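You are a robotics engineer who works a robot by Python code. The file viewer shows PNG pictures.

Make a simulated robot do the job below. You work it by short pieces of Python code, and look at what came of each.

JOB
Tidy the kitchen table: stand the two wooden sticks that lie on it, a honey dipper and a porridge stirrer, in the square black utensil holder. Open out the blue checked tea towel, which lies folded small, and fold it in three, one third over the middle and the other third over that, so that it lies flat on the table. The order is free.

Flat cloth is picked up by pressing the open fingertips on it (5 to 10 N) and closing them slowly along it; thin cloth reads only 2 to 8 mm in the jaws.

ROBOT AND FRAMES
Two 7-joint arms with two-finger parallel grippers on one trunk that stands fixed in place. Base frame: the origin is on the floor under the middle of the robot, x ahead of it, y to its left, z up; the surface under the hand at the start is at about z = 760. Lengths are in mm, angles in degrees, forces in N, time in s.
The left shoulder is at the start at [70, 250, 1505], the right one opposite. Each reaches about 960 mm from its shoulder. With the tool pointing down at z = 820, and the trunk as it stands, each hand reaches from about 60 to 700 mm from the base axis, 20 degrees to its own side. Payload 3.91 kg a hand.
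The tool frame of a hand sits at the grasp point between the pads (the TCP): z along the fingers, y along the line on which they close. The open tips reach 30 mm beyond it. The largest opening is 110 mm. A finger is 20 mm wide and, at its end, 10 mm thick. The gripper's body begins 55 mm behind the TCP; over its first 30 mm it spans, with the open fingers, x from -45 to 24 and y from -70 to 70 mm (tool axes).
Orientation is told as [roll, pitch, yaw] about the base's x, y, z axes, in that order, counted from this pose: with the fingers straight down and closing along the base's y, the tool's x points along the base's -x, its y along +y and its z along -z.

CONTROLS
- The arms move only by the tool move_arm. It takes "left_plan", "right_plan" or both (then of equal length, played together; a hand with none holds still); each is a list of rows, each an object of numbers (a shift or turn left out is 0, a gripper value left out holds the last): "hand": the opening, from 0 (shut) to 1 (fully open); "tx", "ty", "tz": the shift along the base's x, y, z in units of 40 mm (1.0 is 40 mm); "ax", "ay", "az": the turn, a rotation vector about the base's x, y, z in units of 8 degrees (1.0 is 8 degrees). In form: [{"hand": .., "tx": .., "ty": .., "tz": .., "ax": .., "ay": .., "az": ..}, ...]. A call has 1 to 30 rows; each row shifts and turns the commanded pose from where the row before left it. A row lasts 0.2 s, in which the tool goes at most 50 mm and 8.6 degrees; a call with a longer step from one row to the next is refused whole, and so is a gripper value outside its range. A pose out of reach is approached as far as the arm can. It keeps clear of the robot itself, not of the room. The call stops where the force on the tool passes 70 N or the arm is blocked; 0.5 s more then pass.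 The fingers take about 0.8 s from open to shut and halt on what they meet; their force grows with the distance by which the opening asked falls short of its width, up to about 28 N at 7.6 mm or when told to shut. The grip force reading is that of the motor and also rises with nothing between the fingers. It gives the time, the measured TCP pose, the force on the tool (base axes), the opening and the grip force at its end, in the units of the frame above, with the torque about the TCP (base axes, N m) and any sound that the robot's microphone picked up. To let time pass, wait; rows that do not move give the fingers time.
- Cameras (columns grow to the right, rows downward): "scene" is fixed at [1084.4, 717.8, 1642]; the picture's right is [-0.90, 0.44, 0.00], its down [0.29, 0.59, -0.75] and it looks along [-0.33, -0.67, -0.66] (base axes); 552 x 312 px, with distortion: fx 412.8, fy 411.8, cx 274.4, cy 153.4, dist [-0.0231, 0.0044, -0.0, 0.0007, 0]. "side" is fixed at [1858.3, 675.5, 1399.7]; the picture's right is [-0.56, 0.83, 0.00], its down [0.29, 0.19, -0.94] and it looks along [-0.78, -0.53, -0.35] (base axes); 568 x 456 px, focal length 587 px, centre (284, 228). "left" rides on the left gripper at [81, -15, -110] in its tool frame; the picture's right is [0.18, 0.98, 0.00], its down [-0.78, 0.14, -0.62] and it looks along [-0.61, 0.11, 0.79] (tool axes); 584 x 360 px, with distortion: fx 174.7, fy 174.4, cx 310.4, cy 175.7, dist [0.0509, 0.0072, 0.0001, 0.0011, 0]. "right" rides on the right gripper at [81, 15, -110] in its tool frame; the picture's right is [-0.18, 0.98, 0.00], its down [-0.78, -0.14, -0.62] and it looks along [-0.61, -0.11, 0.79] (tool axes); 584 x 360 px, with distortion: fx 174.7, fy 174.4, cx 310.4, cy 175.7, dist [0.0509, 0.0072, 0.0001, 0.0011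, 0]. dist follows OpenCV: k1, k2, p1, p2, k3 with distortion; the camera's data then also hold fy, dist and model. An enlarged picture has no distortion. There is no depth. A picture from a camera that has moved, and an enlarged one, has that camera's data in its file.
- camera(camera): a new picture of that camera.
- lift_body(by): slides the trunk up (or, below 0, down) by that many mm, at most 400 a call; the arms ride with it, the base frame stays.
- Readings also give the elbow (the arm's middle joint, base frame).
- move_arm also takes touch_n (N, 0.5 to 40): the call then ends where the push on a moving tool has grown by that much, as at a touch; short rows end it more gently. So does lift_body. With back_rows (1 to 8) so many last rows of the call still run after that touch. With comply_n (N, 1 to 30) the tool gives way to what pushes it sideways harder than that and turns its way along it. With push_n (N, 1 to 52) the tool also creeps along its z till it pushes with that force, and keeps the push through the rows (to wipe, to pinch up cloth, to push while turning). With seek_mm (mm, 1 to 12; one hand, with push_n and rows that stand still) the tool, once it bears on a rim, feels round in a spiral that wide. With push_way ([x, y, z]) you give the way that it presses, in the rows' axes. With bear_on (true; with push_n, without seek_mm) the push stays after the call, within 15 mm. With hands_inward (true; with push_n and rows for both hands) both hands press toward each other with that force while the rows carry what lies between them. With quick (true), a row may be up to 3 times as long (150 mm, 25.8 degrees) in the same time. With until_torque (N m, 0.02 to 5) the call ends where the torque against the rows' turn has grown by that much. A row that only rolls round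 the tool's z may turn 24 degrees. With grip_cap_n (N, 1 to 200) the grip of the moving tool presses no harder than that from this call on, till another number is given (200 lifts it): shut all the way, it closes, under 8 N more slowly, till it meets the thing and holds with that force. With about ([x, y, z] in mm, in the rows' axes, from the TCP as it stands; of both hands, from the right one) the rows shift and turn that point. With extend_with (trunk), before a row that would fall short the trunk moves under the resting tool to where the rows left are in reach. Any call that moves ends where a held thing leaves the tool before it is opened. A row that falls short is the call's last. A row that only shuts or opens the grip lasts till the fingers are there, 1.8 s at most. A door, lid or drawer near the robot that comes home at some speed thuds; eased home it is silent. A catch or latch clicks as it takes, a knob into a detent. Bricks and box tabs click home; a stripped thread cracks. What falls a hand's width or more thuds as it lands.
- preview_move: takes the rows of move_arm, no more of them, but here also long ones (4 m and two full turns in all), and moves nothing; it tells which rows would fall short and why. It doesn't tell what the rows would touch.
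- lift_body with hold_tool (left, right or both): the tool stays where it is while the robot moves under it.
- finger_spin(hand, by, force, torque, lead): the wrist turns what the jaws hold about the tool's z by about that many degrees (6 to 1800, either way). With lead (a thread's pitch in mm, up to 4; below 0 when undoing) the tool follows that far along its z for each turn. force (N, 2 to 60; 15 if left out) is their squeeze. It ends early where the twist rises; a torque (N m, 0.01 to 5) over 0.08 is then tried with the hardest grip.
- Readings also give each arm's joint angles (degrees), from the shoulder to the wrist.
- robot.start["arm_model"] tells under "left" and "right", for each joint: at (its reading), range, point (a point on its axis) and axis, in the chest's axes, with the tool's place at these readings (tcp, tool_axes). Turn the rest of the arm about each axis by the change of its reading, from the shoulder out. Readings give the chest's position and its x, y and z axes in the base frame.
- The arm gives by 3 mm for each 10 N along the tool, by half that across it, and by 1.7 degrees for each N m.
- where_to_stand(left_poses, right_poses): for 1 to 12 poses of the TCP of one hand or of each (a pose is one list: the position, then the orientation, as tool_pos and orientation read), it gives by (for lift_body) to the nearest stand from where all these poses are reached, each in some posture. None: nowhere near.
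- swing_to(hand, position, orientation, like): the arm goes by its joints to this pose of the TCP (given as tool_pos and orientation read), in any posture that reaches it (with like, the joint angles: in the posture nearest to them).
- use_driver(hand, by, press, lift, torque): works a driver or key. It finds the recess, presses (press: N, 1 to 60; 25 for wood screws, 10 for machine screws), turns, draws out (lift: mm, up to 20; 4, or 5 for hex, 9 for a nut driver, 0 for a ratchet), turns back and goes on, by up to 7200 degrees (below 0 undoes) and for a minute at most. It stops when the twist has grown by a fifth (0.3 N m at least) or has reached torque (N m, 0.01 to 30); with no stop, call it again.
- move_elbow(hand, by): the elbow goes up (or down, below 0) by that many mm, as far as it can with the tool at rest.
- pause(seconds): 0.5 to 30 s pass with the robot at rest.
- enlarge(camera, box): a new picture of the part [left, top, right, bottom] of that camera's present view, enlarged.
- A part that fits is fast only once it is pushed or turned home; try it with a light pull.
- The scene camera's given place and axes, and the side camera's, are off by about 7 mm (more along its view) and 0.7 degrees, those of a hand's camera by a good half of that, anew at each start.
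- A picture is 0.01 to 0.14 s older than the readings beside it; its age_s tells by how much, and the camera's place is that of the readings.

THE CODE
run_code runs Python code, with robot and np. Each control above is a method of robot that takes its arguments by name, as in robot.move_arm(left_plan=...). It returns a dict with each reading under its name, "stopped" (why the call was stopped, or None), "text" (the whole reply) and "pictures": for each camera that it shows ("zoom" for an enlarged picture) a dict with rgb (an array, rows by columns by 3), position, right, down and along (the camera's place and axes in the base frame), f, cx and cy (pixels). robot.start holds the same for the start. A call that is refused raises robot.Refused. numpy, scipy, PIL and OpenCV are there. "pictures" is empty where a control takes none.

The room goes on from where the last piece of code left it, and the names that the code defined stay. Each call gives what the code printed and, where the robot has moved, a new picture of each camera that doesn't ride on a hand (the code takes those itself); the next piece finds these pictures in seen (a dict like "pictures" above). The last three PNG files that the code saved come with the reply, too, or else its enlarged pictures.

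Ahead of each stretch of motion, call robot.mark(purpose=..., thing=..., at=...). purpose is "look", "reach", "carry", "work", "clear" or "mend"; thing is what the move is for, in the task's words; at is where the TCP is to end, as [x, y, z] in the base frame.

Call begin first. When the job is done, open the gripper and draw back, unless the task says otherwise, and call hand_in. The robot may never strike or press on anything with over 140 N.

Request:
begin()

```text
The code runs in /workdir/runs/start0.
t: 0.0
left_tool_pos: [475.3, 159.0, 976.6]
left_orientation: [0.1, 0.2, 0.0]
left_ft_force: [0.0, 0.5, -0.4]
left_moment: [-0.02, 0.0, 0.03]
left_opening: 110.1
left_grip_force: 0.1
left_joint angles: [20.9, 27.6, -49.0, 98.8, 33.6, -92.0, 47.0]
left_elbow: [211.6, 419.2, 1172.3]
right_tool_pos: [462.7, -308.0, 1014.3]
right_orientation: [0.1, 0.2, 0.0]
right_ft_force: [0.8, 0.3, 0.0]
right_moment: [-0.02, -0.03, -0.01]
right_opening: 110.1
right_grip_force: 0.1
right_joint angles: [2.4, 20.7, -8.6, 106.3, 21.5, -104.5, 13.9]
right_elbow: [102.3, -386.8, 1132.8]
trunk travel left (down, up): [-940.0, 0.0]
chest position: [3.2, 0.4, 1505.4]
chest axes: [[1.0, -0.0002, -0.0026], [0.0002, 1.0, 0.0002], [0.0026, -0.0002, 1.0]]
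at 0 s; pictures: scene, side
```

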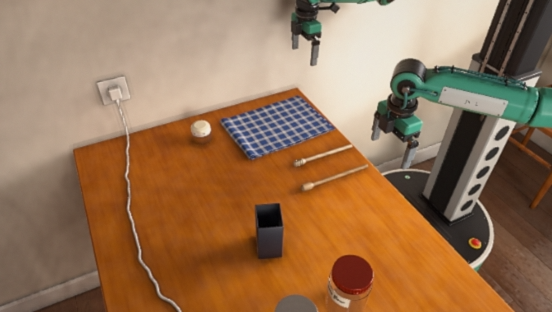

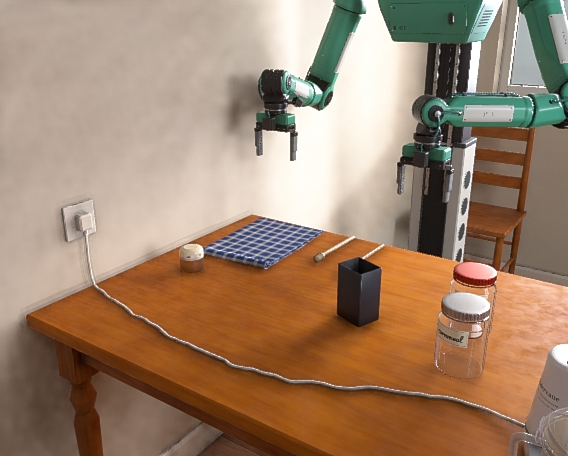

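```python
import numpy as np, cv2, json
from PIL import Image
print(robot.start.keys())
for k,v in robot.start['pictures'].items():
    print(k,{a:(b if a!='rgb' else b.shape) for a,b in v.items()})
print(json.dumps(robot.start['arm_model'],default=str))
def save(p,name,s=1):
    im=Image.fromarray(np.asarray(p['rgb']).astype(np.uint8))
    if s!=1: im=im.resize((int(im.width*s),int(im.height*s)),Image.LANCZOS)
    im.save(name)
L0=robot.camera(camera='left'); R0=robot.camera(camera='right')
print(L0.keys(), L0['pictures'].keys())
pl=L0['pictures']['left']; pr=R0['pictures']['right']
print({a:(b if a!='rgb' else b.shape) for a,b in pl.items()})
print({a:(b if a!='rgb' else b.shape) for a,b in pr.items()})
save(pl,'l.png',2); save(pr,'r.png',2)
z=robot.enlarge(camera='scene',box=[200,80,380,200])['pictures']['zoom']
print({a:(b if a!='rgb' else b.shape) for a,b in z.items()})
save(z,'z.png')
```

```text
dict_keys(['stopped', 'text', 't', 'left_tool_pos', 'left_orientation', 'left_ft_force', 'left_moment', 'left_opening', 'left_grip_force', 'left_joint angles', 'left_elbow', 'right_tool_pos', 'right_orientation', 'right_ft_force', 'right_moment', 'right_opening', 'right_grip_force', 'right_joint angles', 'right_elbow', 'trunk travel left (down, up)', 'chest position', 'chest axes', 'pictures', 'arm_model'])
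scene {'position': array([1084.4,  717.8, 1642. ]), 'right': array([-0.8965,  0.443 ,  0.    ]), 'down': array([ 0.2936,  0.5942, -0.7488]), 'along': array([-0.3317, -0.6713, -0.6628]), 'f': 412.8, 'cx': 274.4, 'cy': 153.4, 'fy': 411.8, 'dist': array([-0.0231,  0.0044, -0.    ,  0.0007,  0.    ]), 'model': 'radial', 'age_s': 0.069, 'rgb': (312, 552, 3)}
right {'position': array([ 381. , -293.4, 1124.4]), 'right': array([0.1805, 0.9835, 0.0015]), 'down': array([ 0.7759, -0.1433,  0.6145]), 'along': array([ 0.6046, -0.1098, -0.789 ]), 'f': 174.7, 'cx': 310.4, 'cy': 175.7, 'fy': 174.4, 'dist': array([0.0509, 0.0072, 0.0001, 0.0011, 0.    ]), 'model': 'radial', 'age_s': 0.037, 'rgb': (360, 584, 3)}
left {'position': array([ 393.9,  142.8, 1088.3]), 'right': array([-1.768e-01,  9.843e-01,  4.000e-04]), 'down': array([0.7763, 0.1392, 0.6148]), 'along': array([ 0.6051,  0.109 , -0.7887]), 'f': 174.7, 'cx': 310.4, 'cy': 175.7, 'fy': 174.4, 'dist': array([0.0509, 0.0072, 0.0001, 0.0011, 0.    ]), 'model': 'radial', 'age_s': 0.035, 'rgb': (360, 584, 3)}
side {'position': array([1858.3,  675.5, 1399.7]), 'right': array([-0.5601,  0.8284,  0.    ]), 'down': array([ 0.2867,  0.1938, -0.9382]), 'along': array([-0.7773, -0.5255, -0.3461]), 'f': 587.3, 'cx': 284.0, 'cy': 228.0, 'age_s': 0.039, 'rgb': (456, 568, 3)}
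{"left": {"at": [20.95, 27.6, -48.96, 98.77, 33.59, -91.99, 47.04], "range": [[-66.0, 170.0], [-23.0, 147.0], [-147.0, 147.0], [2.0, 144.0], [-164.0, 164.0], [-115.0, 115.0], [-172.0, 172.0]], "point": [[66.0, 174.7, 0.5], [66.0, 250.3, 0.5], [104.3, 305.8, -98.8], [208.4, 422.2, -332.1], [297.6, 342.7, -344.3], [469.0, 158.8, -334.8], [469.2, 158.8, -389.8]], "axis": [[0.0, -1.0, 0.0002], [0.933, 0.0001, 0.36], [-0.319, -0.4632, 0.8269], [-0.5942, -0.582, -0.5552], [-0.6812, 0.7312, -0.0375], [-0.7316, -0.6817, -0.0028], [-0.0039, 0.0, 1.0]], "slides": [false, false, false, false, false, false, false], "tcp": [469.7, 158.7, -524.8], "tool_axes": [[-1.0, -0.0002, -0.0039], [-0.0002, 1.0, 0.0], [0.0039, 0.0, -1.0]]}, "right": {"at": [2.38, 20.65, -8.55, 106.32, 21.47, -104.5, 13.91], "range": [[-66.0, 170.0], [-23.0, 147.0], [-147.0, 147.0], [2.0, 144.0], [-164.0, 164.0], [-115.0, 115.0], [-172.0, 172.0]], "point": [[66.0, -174.1, 0.5], [66.0, -249.7, 0.6], [71.0, -292.1, -111.6], [102.3, -388.1, -373.5], [219.8, -366.5, -361.4], [456.0, -308.0, -297.4], [456.3, -308.0, -352.4]], "axis": [[0.0, -1.0, 0.0002], [-0.999, 0.0, -0.0442], [0.0413, -0.3528, -0.9348], [0.1332, -0.9253, 0.3551], [0.9387, 0.2327, 0.2543], [0.2403, -0.9707, 0.0012], [0.0042, -0.0002, -1.0]], "slides": [false, false, false, false, false, false, false], "tcp": [456.8, -308.0, -487.4], "tool_axes": [[-1.0, 0.0001, -0.0042], [0.0001, 1.0, -0.0002], [0.0042, -0.0002, -1.0]]}}
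dict_keys(['stopped', 'text', 'taken', 'pictures']) dict_keys(['left'])
{'position': array([ 393.9,  142.8, 1088.3]), 'right': array([-1.768e-01,  9.843e-01,  4.000e-04]), 'down': array([0.7763, 0.1392, 0.6148]), 'along': array([ 0.6051,  0.109 , -0.7887]), 'f': 174.7, 'cx': 310.4, 'cy': 175.7, 'fy': 174.4, 'dist': array([0.0509, 0.0072, 0.0001, 0.0011, 0.    ]), 'model': 'radial', 'age_s': 0.035, 'rgb': (360, 584, 3)}
{'position': array([ 381. , -293.4, 1124.4]), 'right': array([0.1805, 0.9835, 0.0015]), 'down': array([ 0.7759, -0.1433,  0.6145]), 'along': array([ 0.6046, -0.1098, -0.789 ]), 'f': 174.7, 'cx': 310.4, 'cy': 175.7, 'fy': 174.4, 'dist': array([0.0509, 0.0072, 0.0001, 0.0011, 0.    ]), 'model': 'radial', 'age_s': 0.037, 'rgb': (360, 584, 3)}
{'position': array([1084.4,  717.8, 1642. ]), 'right': array([-0.8965,  0.443 ,  0.    ]), 'down': array([ 0.2936,  0.5942, -0.7488]), 'along': array([-0.3317, -0.6713, -0.6628]), 'f': 1077.8, 'cx': 235.1, 'cy': 192.3, 'age_s': 0.069, 'rgb': (315, 552, 3)}
at 0 s; pictures: l.png, r.png, z.png
```

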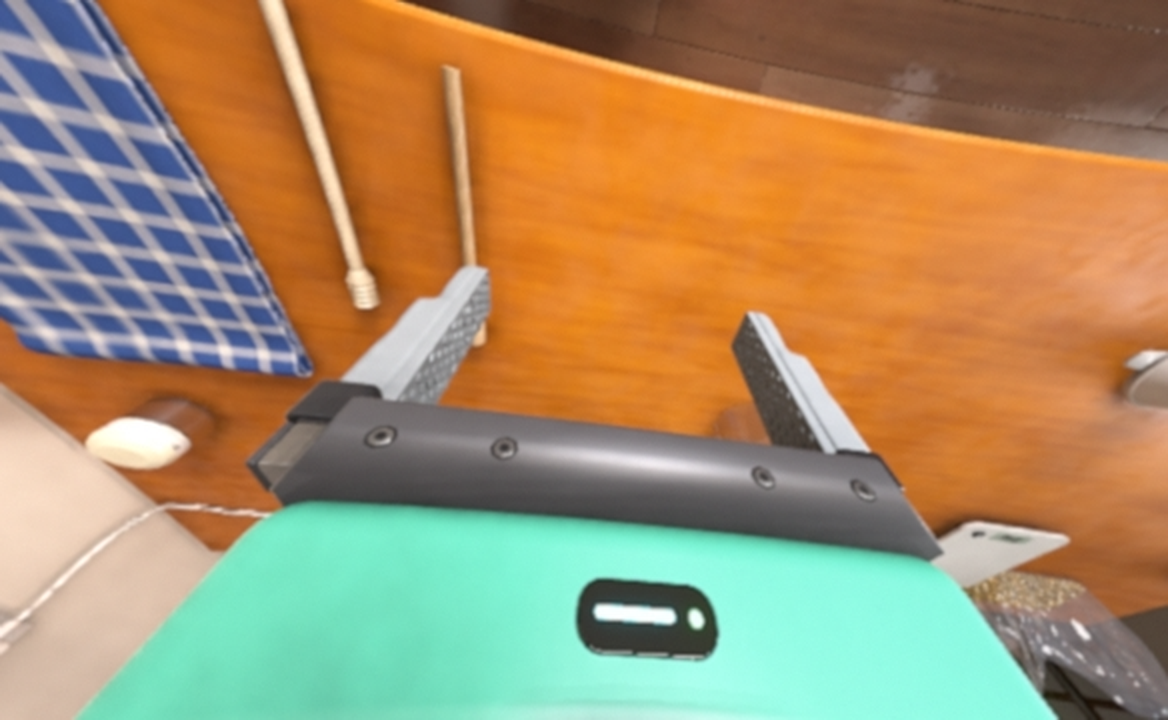

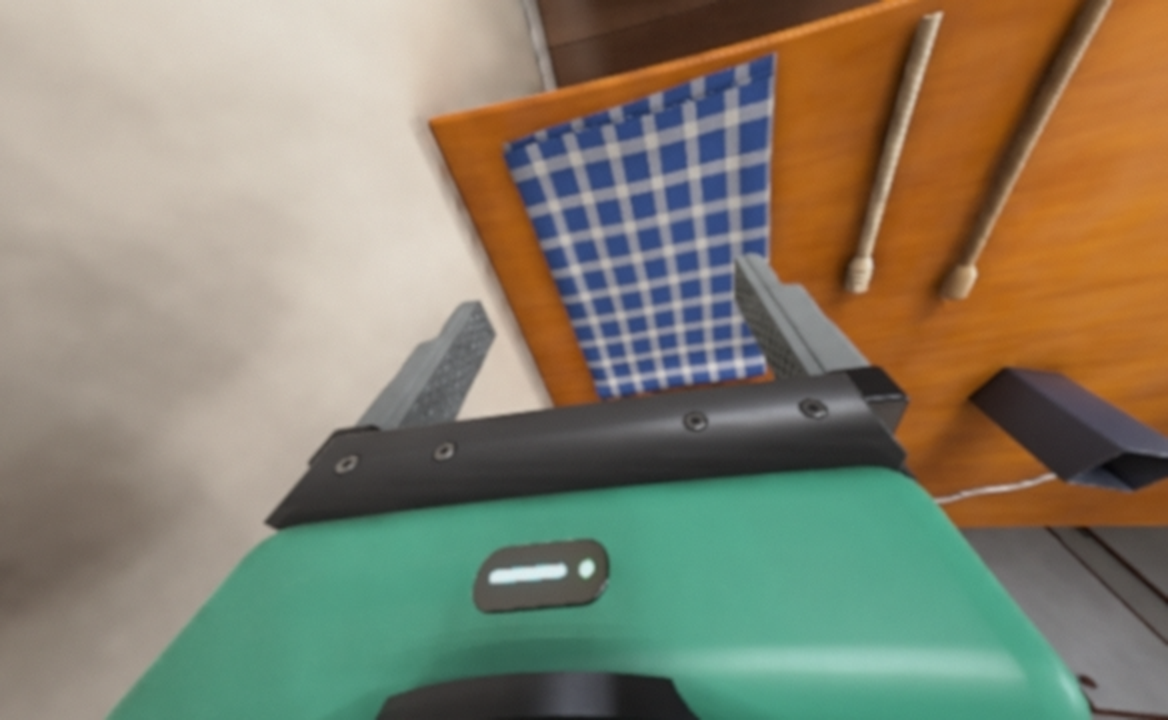

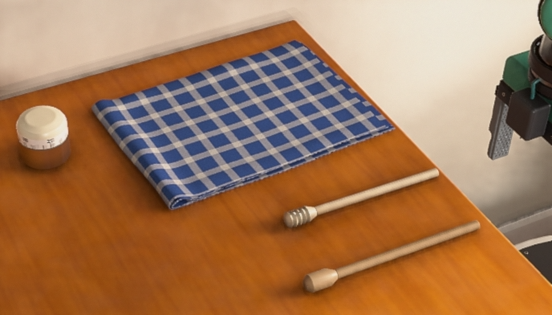

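```python
def unproj(p,u,v):
    f=p['f']; fy=p.get('fy',f)
    if 'dist' in p and p['dist'] is not None:
        K=np.array([[f,0,p['cx']],[0,fy,p['cy']],[0,0,1.]])
        xy=cv2.undistortPointsIter(np.array([[[u,v]]],float),K,np.array(p['dist'],float),None,None,(cv2.TERM_CRITERIA_COUNT|cv2.TERM_CRITERIA_EPS,100,1e-9))[0,0]
    else: xy=np.array([(u-p['cx'])/f,(v-p['cy'])/fy])
    d=xy[0]*np.array(p['right'])+xy[1]*np.array(p['down'])+np.array(p['along'])
    return np.array(p['position'],float),d/np.linalg.norm(d)
def onz(p,u,v,z=760):
    o,d=unproj(p,u,v); return o+d*(z-o[2])/d[2]
def proj(p,P):
    P=np.asarray(P,float)-p['position']
    x=P@p['right']; y=P@p['down']; z=P@p['along']
    x=x/z;y=y/z
    if 'dist' in p:
        k1,k2,p1,p2,k3=p['dist']; r2=x*x+y*y; c=1+k1*r2+k2*r2*r2+k3*r2**3
        x,y=x*c+2*p1*x*y+p2*(r2+2*x*x), y*c+p1*(r2+2*y*y)+2*p2*x*y
    u=np.stack([p['f']*x+p['cx'],p.get('fy',p['f'])*y+p['cy']],-1)
    u[z<=0]=-1e5
    return u
def tri(obs):
    A=np.zeros((3,3));b=np.zeros(3)
    for p,u,v in obs:
        o,d=unproj(p,u,v); M=np.eye(3)-np.outer(d,d); A+=M;b+=M@o
    X=np.linalg.solve(A,b)
    return X,[np.round(proj(p,X[None])[0]-[u,v],1) for p,u,v in obs]
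def ortho(p,name,xr=(250,1050),yr=(-550,500),z=760,s=1.0,grid=100):
    # top view: up = +x, left = +y
    xs=np.arange(xr[1],xr[0],-1/s); ys=np.arange(yr[1],yr[0],-1/s)
    X,Y=np.meshgrid(xs,ys,indexing='ij')
    uv=proj(p,np.stack([X,Y,np.full_like(X,z)],-1)).astype(np.float32)
    im=cv2.remap(np.asarray(p['rgb']).astype(np.uint8),uv[...,0],uv[...,1],cv2.INTER_CUBIC)
    im=np.ascontiguousarray(im)
    if grid:
        ov=im.copy()
        for x in range(int(np.ceil(xr[0]/grid))*grid,int(xr[1]),grid):
            r=int((xr[1]-x)*s); cv2.line(ov,(0,r),(im.shape[1],r),(0,255,0),1); cv2.putText(im,str(x),(2,r-2),0,0.45,(255,255,255),1)
        for y in range(int(np.ceil(yr[0]/grid))*grid,int(yr[1]),grid):
            c=int((yr[1]-y)*s); cv2.line(ov,(c,0),(c,im.shape[0]),(0,255,0),1); cv2.putText(im,str(y),(c+2,12),0,0.45,(255,255,255),1)
        im=cv2.addWeighted(im,0.7,ov,0.3,0)
    if name: Image.fromarray(im).save(name)
    return im
def zoom(cam,box,name=None,s=2):
    z=robot.enlarge(camera=cam,box=[int(b) for b in box])['pictures']['zoom']
    if name: save(z,name,s)
    return z
sc0=robot.start['pictures']['scene']; sd0=robot.start['pictures']['side']
ortho(sc0,'o1.png',xr=(200,1200),yr=(-600,700))
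z1=zoom('scene',[215,90,345,165],'z1.png')
z2=zoom('side',[195,200,330,290],'z2.png')
```

```text
at 0 s; pictures: o1.png, z1.png, z2.png
```

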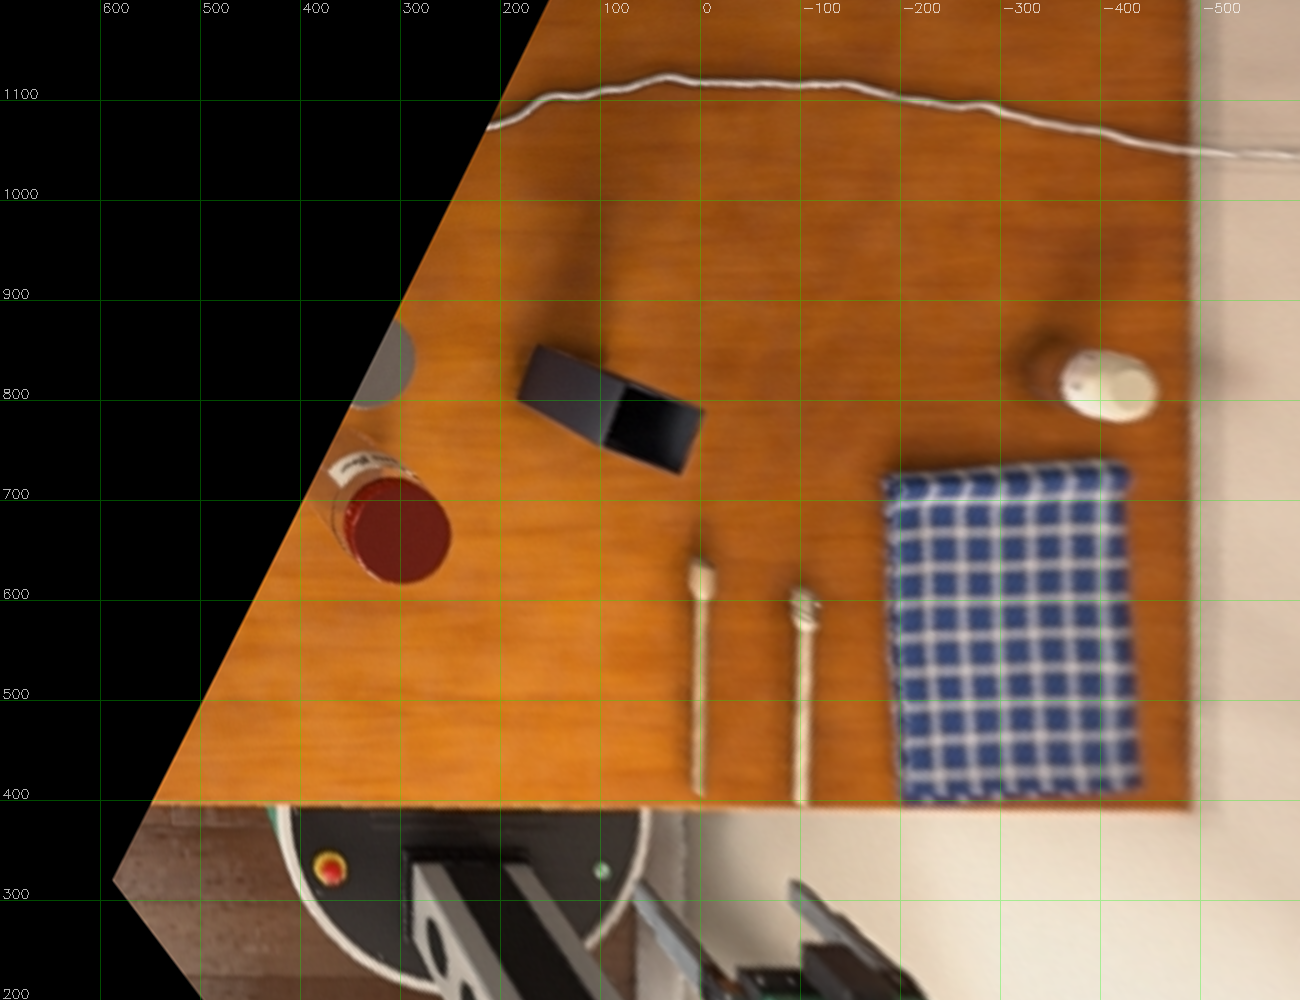

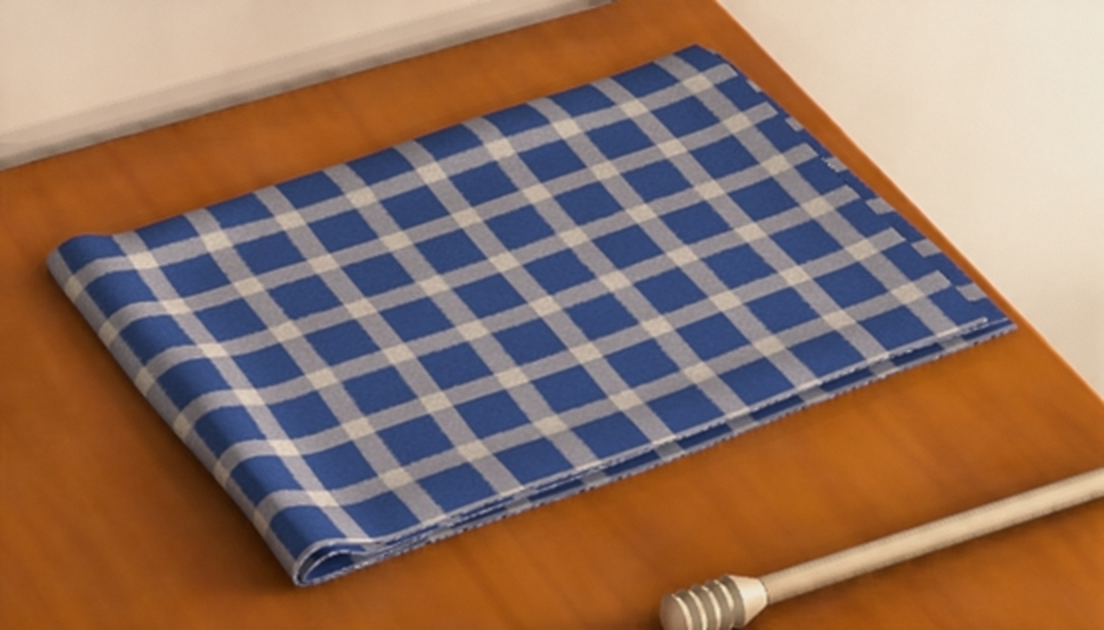

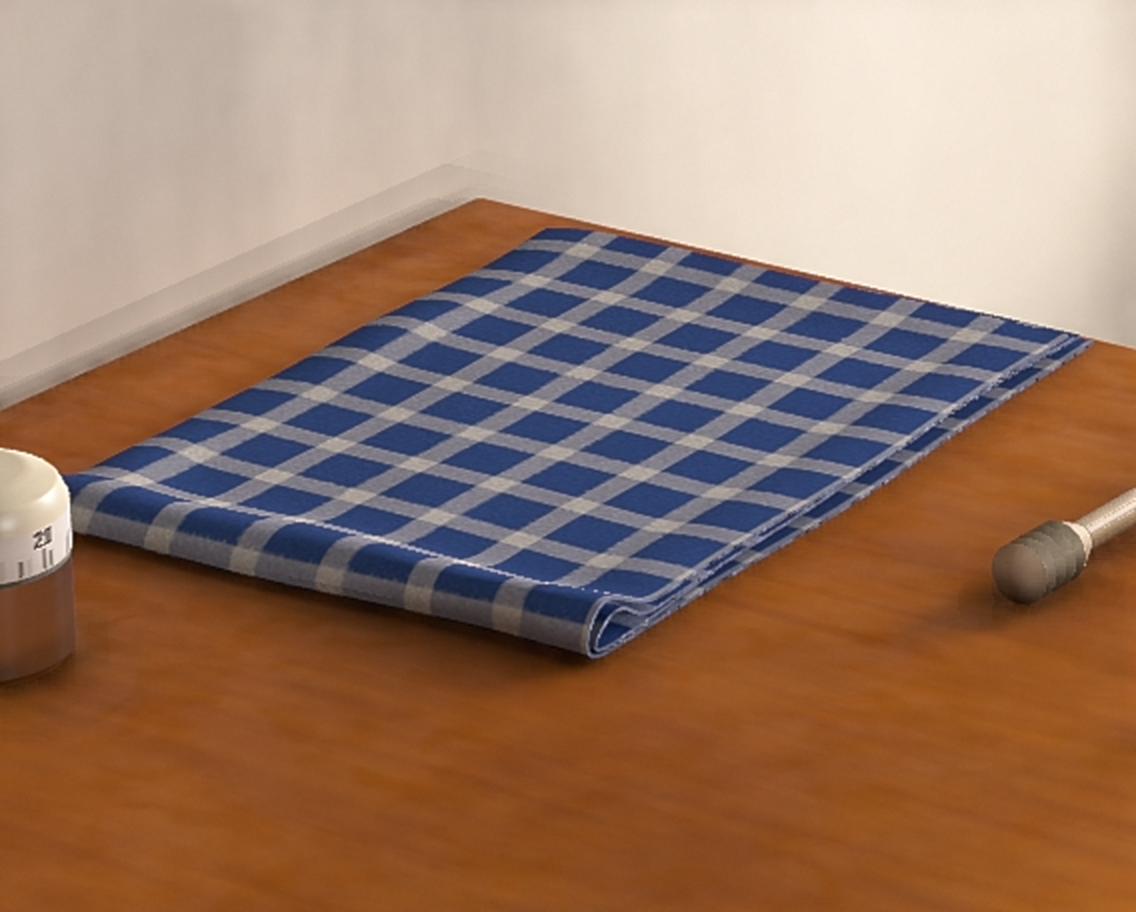

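```python
z1=zoom('scene',[235,135,285,165],'z1.png')
z2=zoom('scene',[290,92,345,140],'z2.png')
z3=zoom('right',[240,15,400,105],'z3.png')
```

```text
at 0 s; pictures: z1.png, z2.png, z3.png
```

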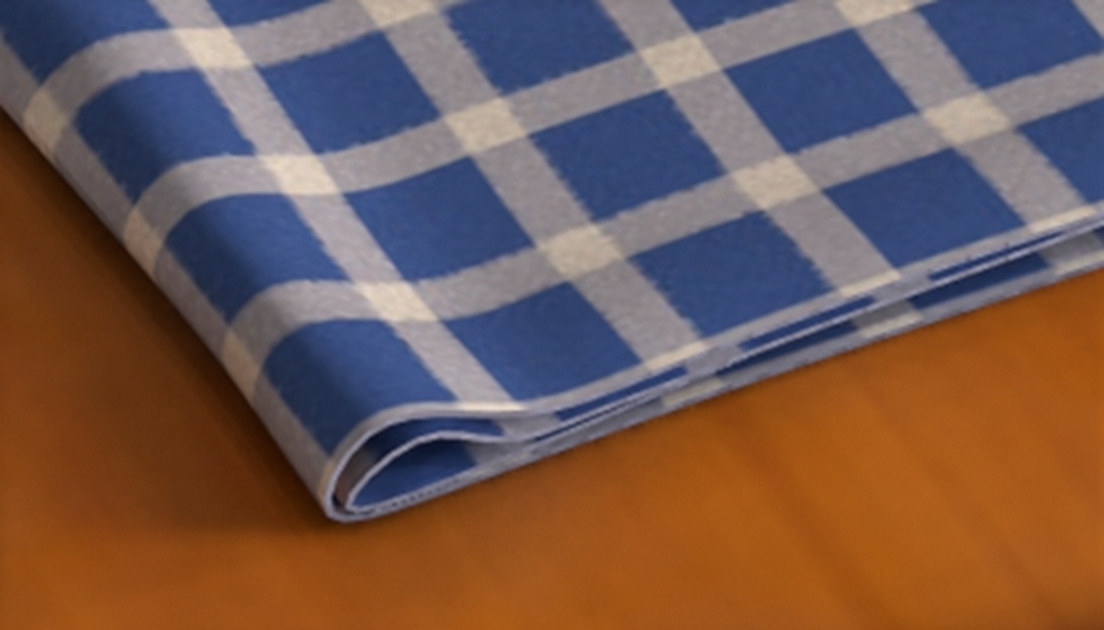

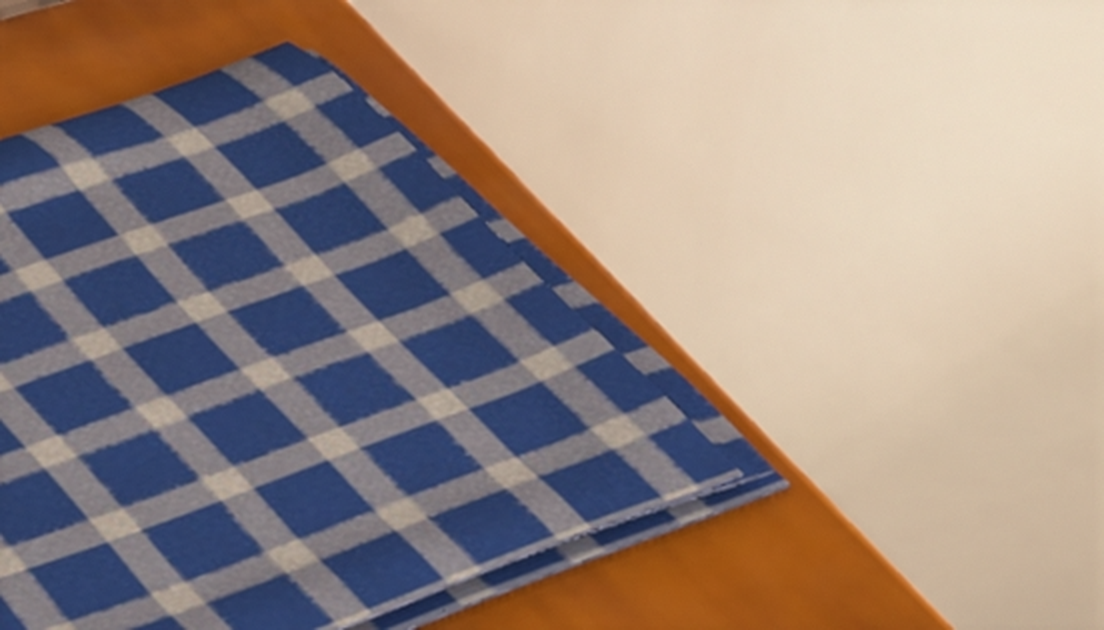

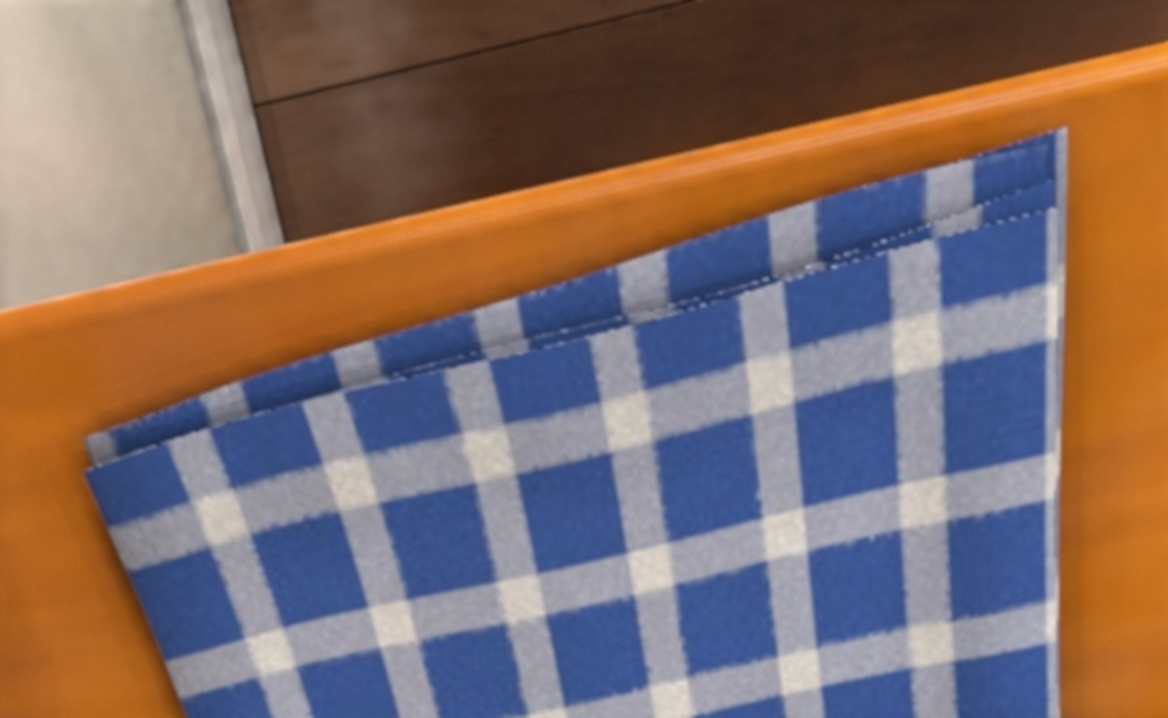

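```python
z1=zoom('left',[60,90,190,200],'z1.png')
z2=zoom('side',[250,240,300,280],'z2.png')
z3=zoom('left',[0,0,130,110],'z3.png')
```

```text
at 0 s; pictures: z1.png, z2.png, z3.png
```

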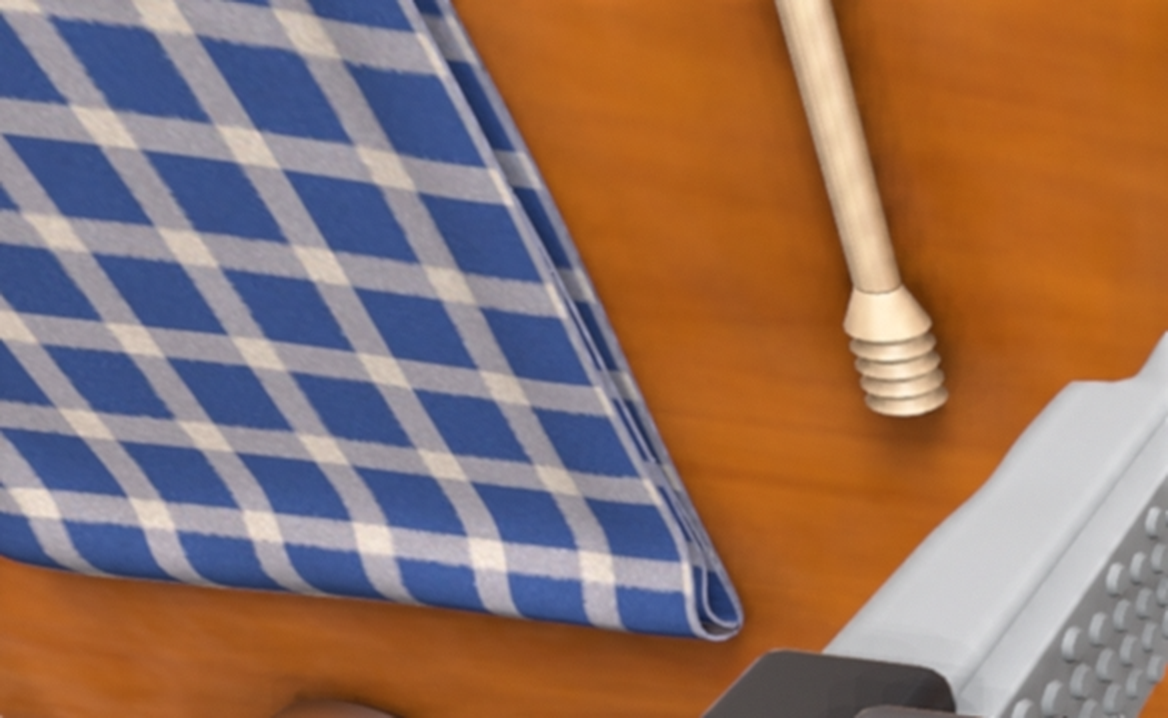

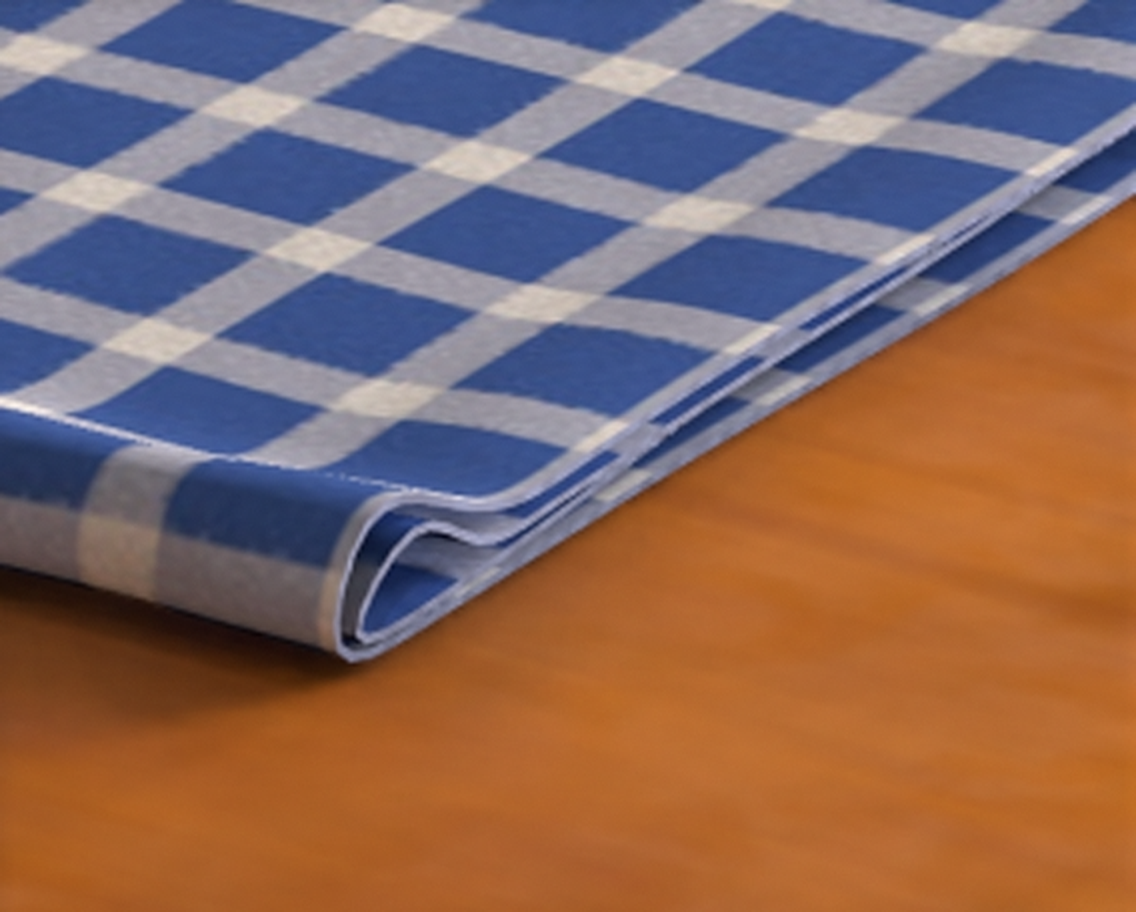

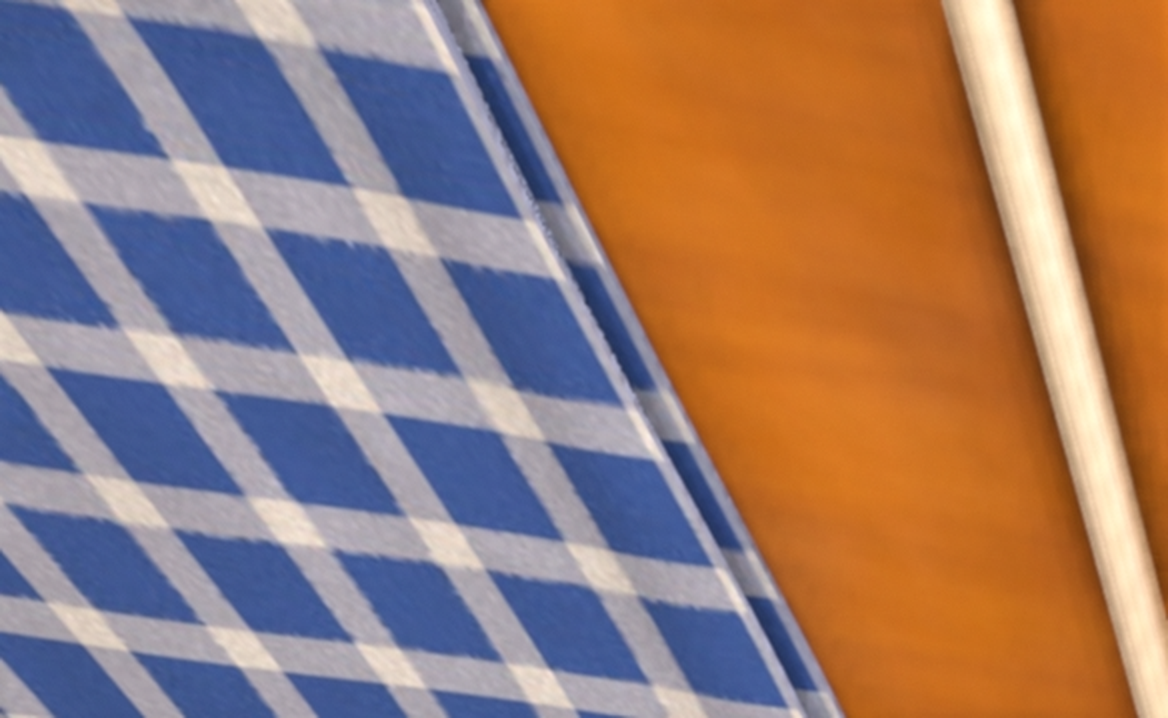

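```python
zA=zoom('scene',[230,190,320,270],'z1.png')
zB=zoom('side',[310,225,410,335],'z2.png')
zC=zoom('right',[410,110,584,260],'z3.png')
```

```text
at 0 s; pictures: z1.png, z2.png, z3.png
```

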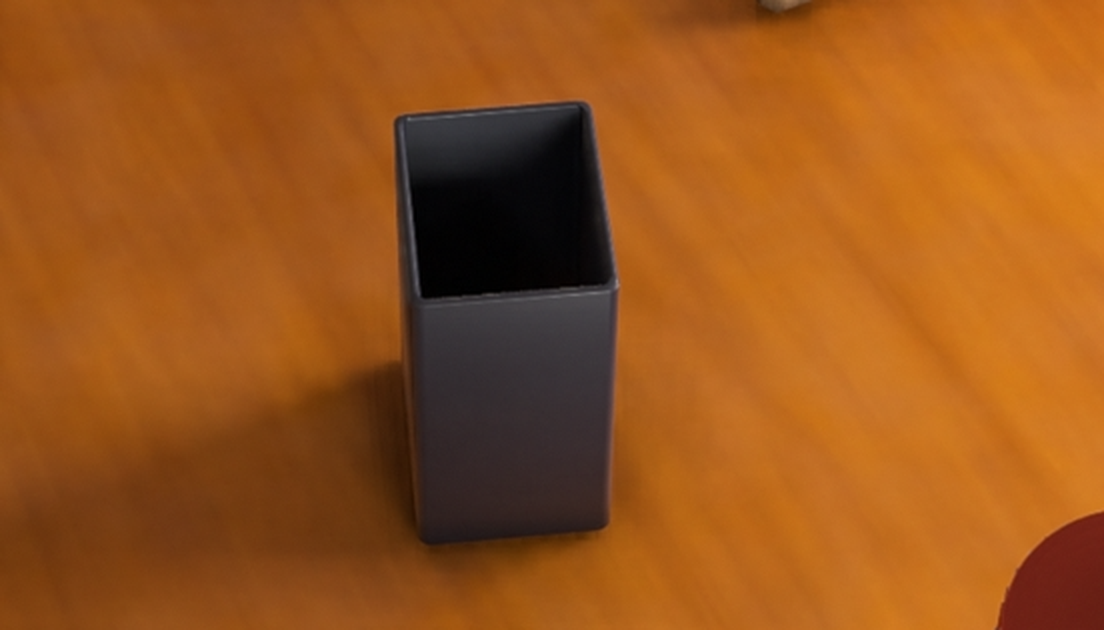

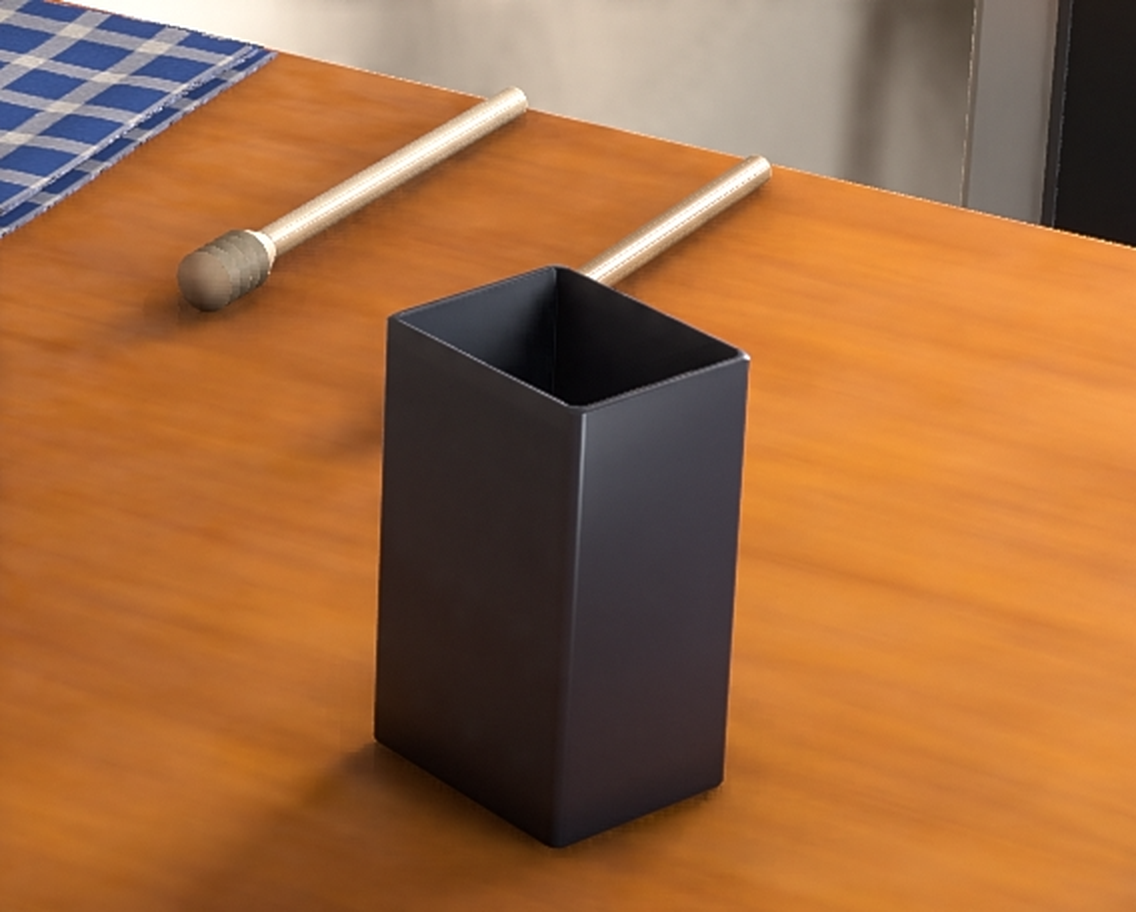

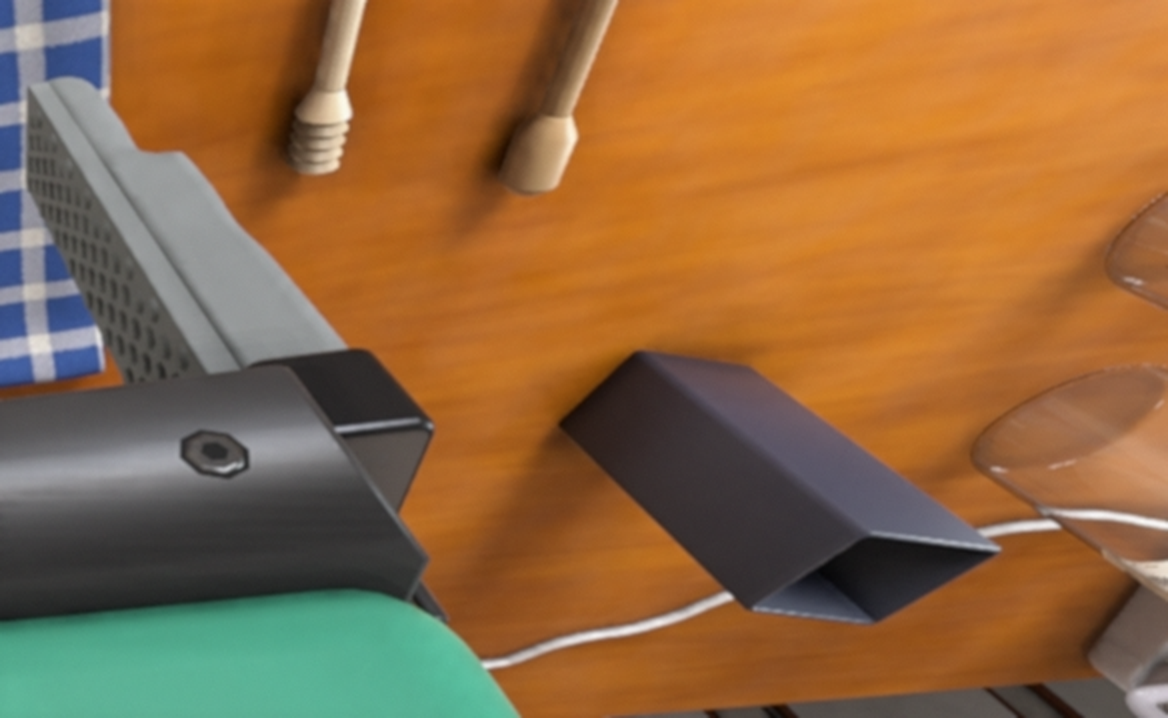

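```python
H={'A':[(zA,398,117),(zB,387,318),(zC,751,610)],'B':[(zA,586,101),(zB,555,265),(zC,866,535)],'C':[(zA,619,288),(zB,751,357),(zC,1001,549)],'D':[(zA,417,304),(zB,582,411),(zC,875,624)],
"Db":[(zA,424,545),(zB,558,849)],"Cb":[(zA,609,527),(zB,722,783),(zC,750,366)],"Ab":[(zB,374,739),(zC,560,425)]}
for k,o in H.items():
    X,e=tri([(p,u/2-0.25,v/2-0.25) for p,u,v in o]); print(k,X.round(1),e)
zD=zoom('scene',[280,120,380,200],'z1.png')
zE=zoom('left',[110,0,290,190],'z2.png')
zF=zoom('right',[370,0,584,160],'z3.png')
```

```text
A [828.8 112.9 889. ] [array([11.7,  9.1]), array([-12.7,  -2.9]), array([0.7, 3.8])]
B [774.  132.9 889.2] [array([12.,  9.]), array([-13.9,  -2.5]), array([1.6, 3.9])]
C [797.9 201.  888.1] [array([12.3,  9.8]), array([-15.3,  -2.3]), array([2.4, 3.6])]
D [853.5 180.8 888.8] [array([12.3,  9.9]), array([-15.9,  -2.2]), array([2.7, 3.7])]
Db [859.8 184.6 773.6] [array([ 6.1, 12.4]), array([-12.9, -10.8])]
Cb [797.3 199.7 764.8] [array([13.3, 10.1]), array([-15.5,  -4. ]), array([-0.1,  3. ])]
Ab [825.5 116.5 762.3] [array([-4.6,  0.9]), array([ 2.6, -0.7])]
at 0 s; pictures: z1.png, z2.png, z3.png
```

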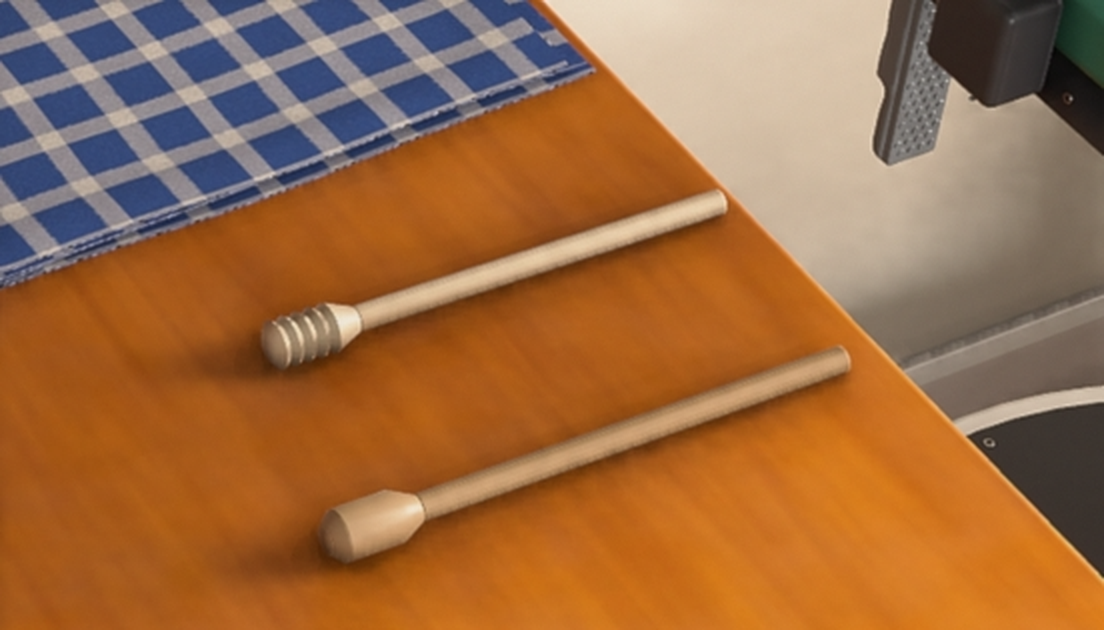

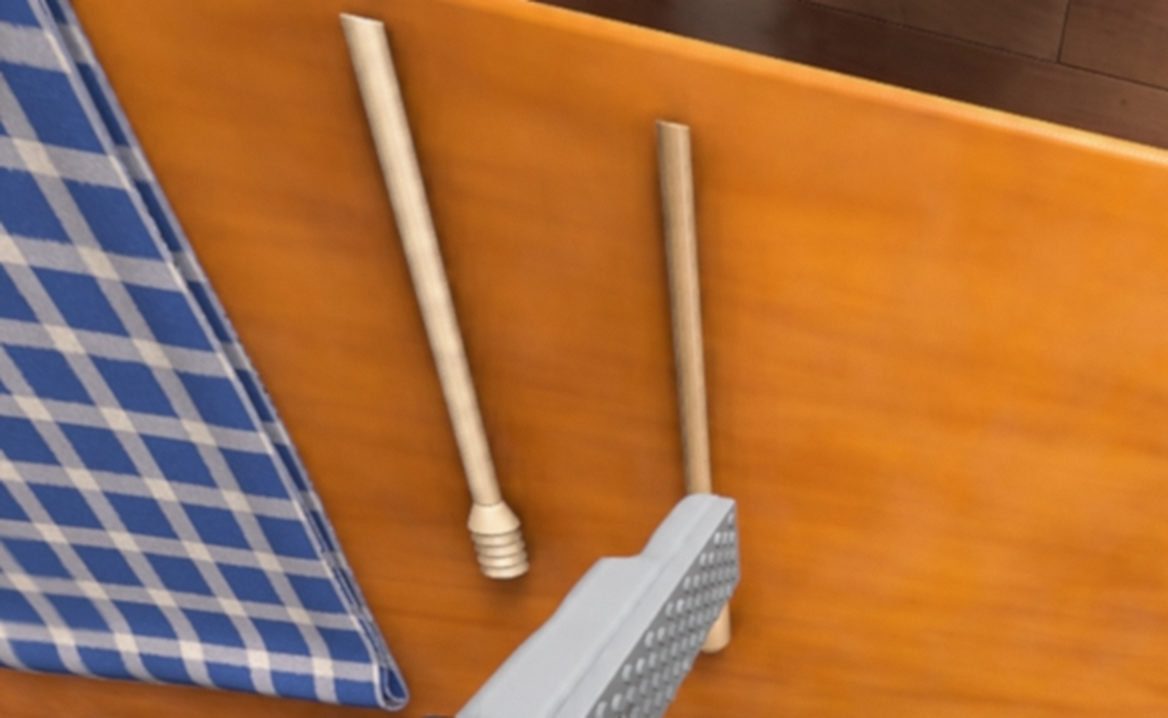

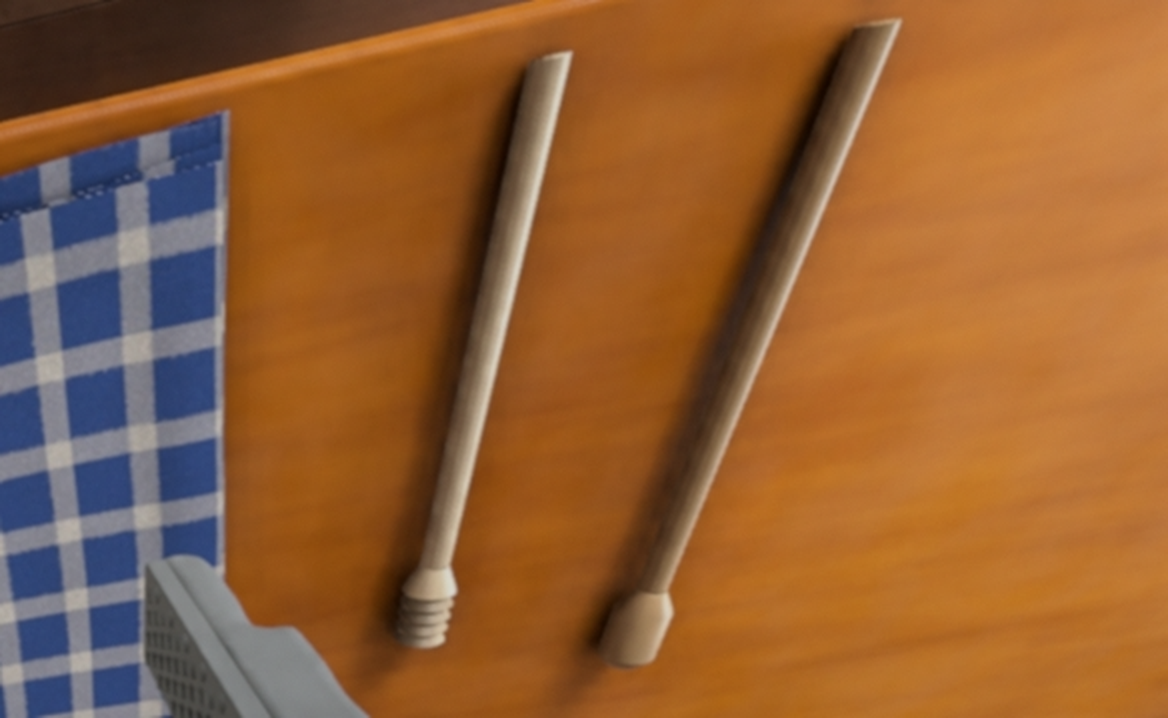

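```python
zG=zoom('scene',[355,110,445,175],'z1.png')
zH=zoom('scene',[265,15,355,100],'z2.png')
zI=zoom('side',[240,110,460,230],'z3.png')
```

```text
at 0 s; pictures: z1.png, z2.png, z3.png
```

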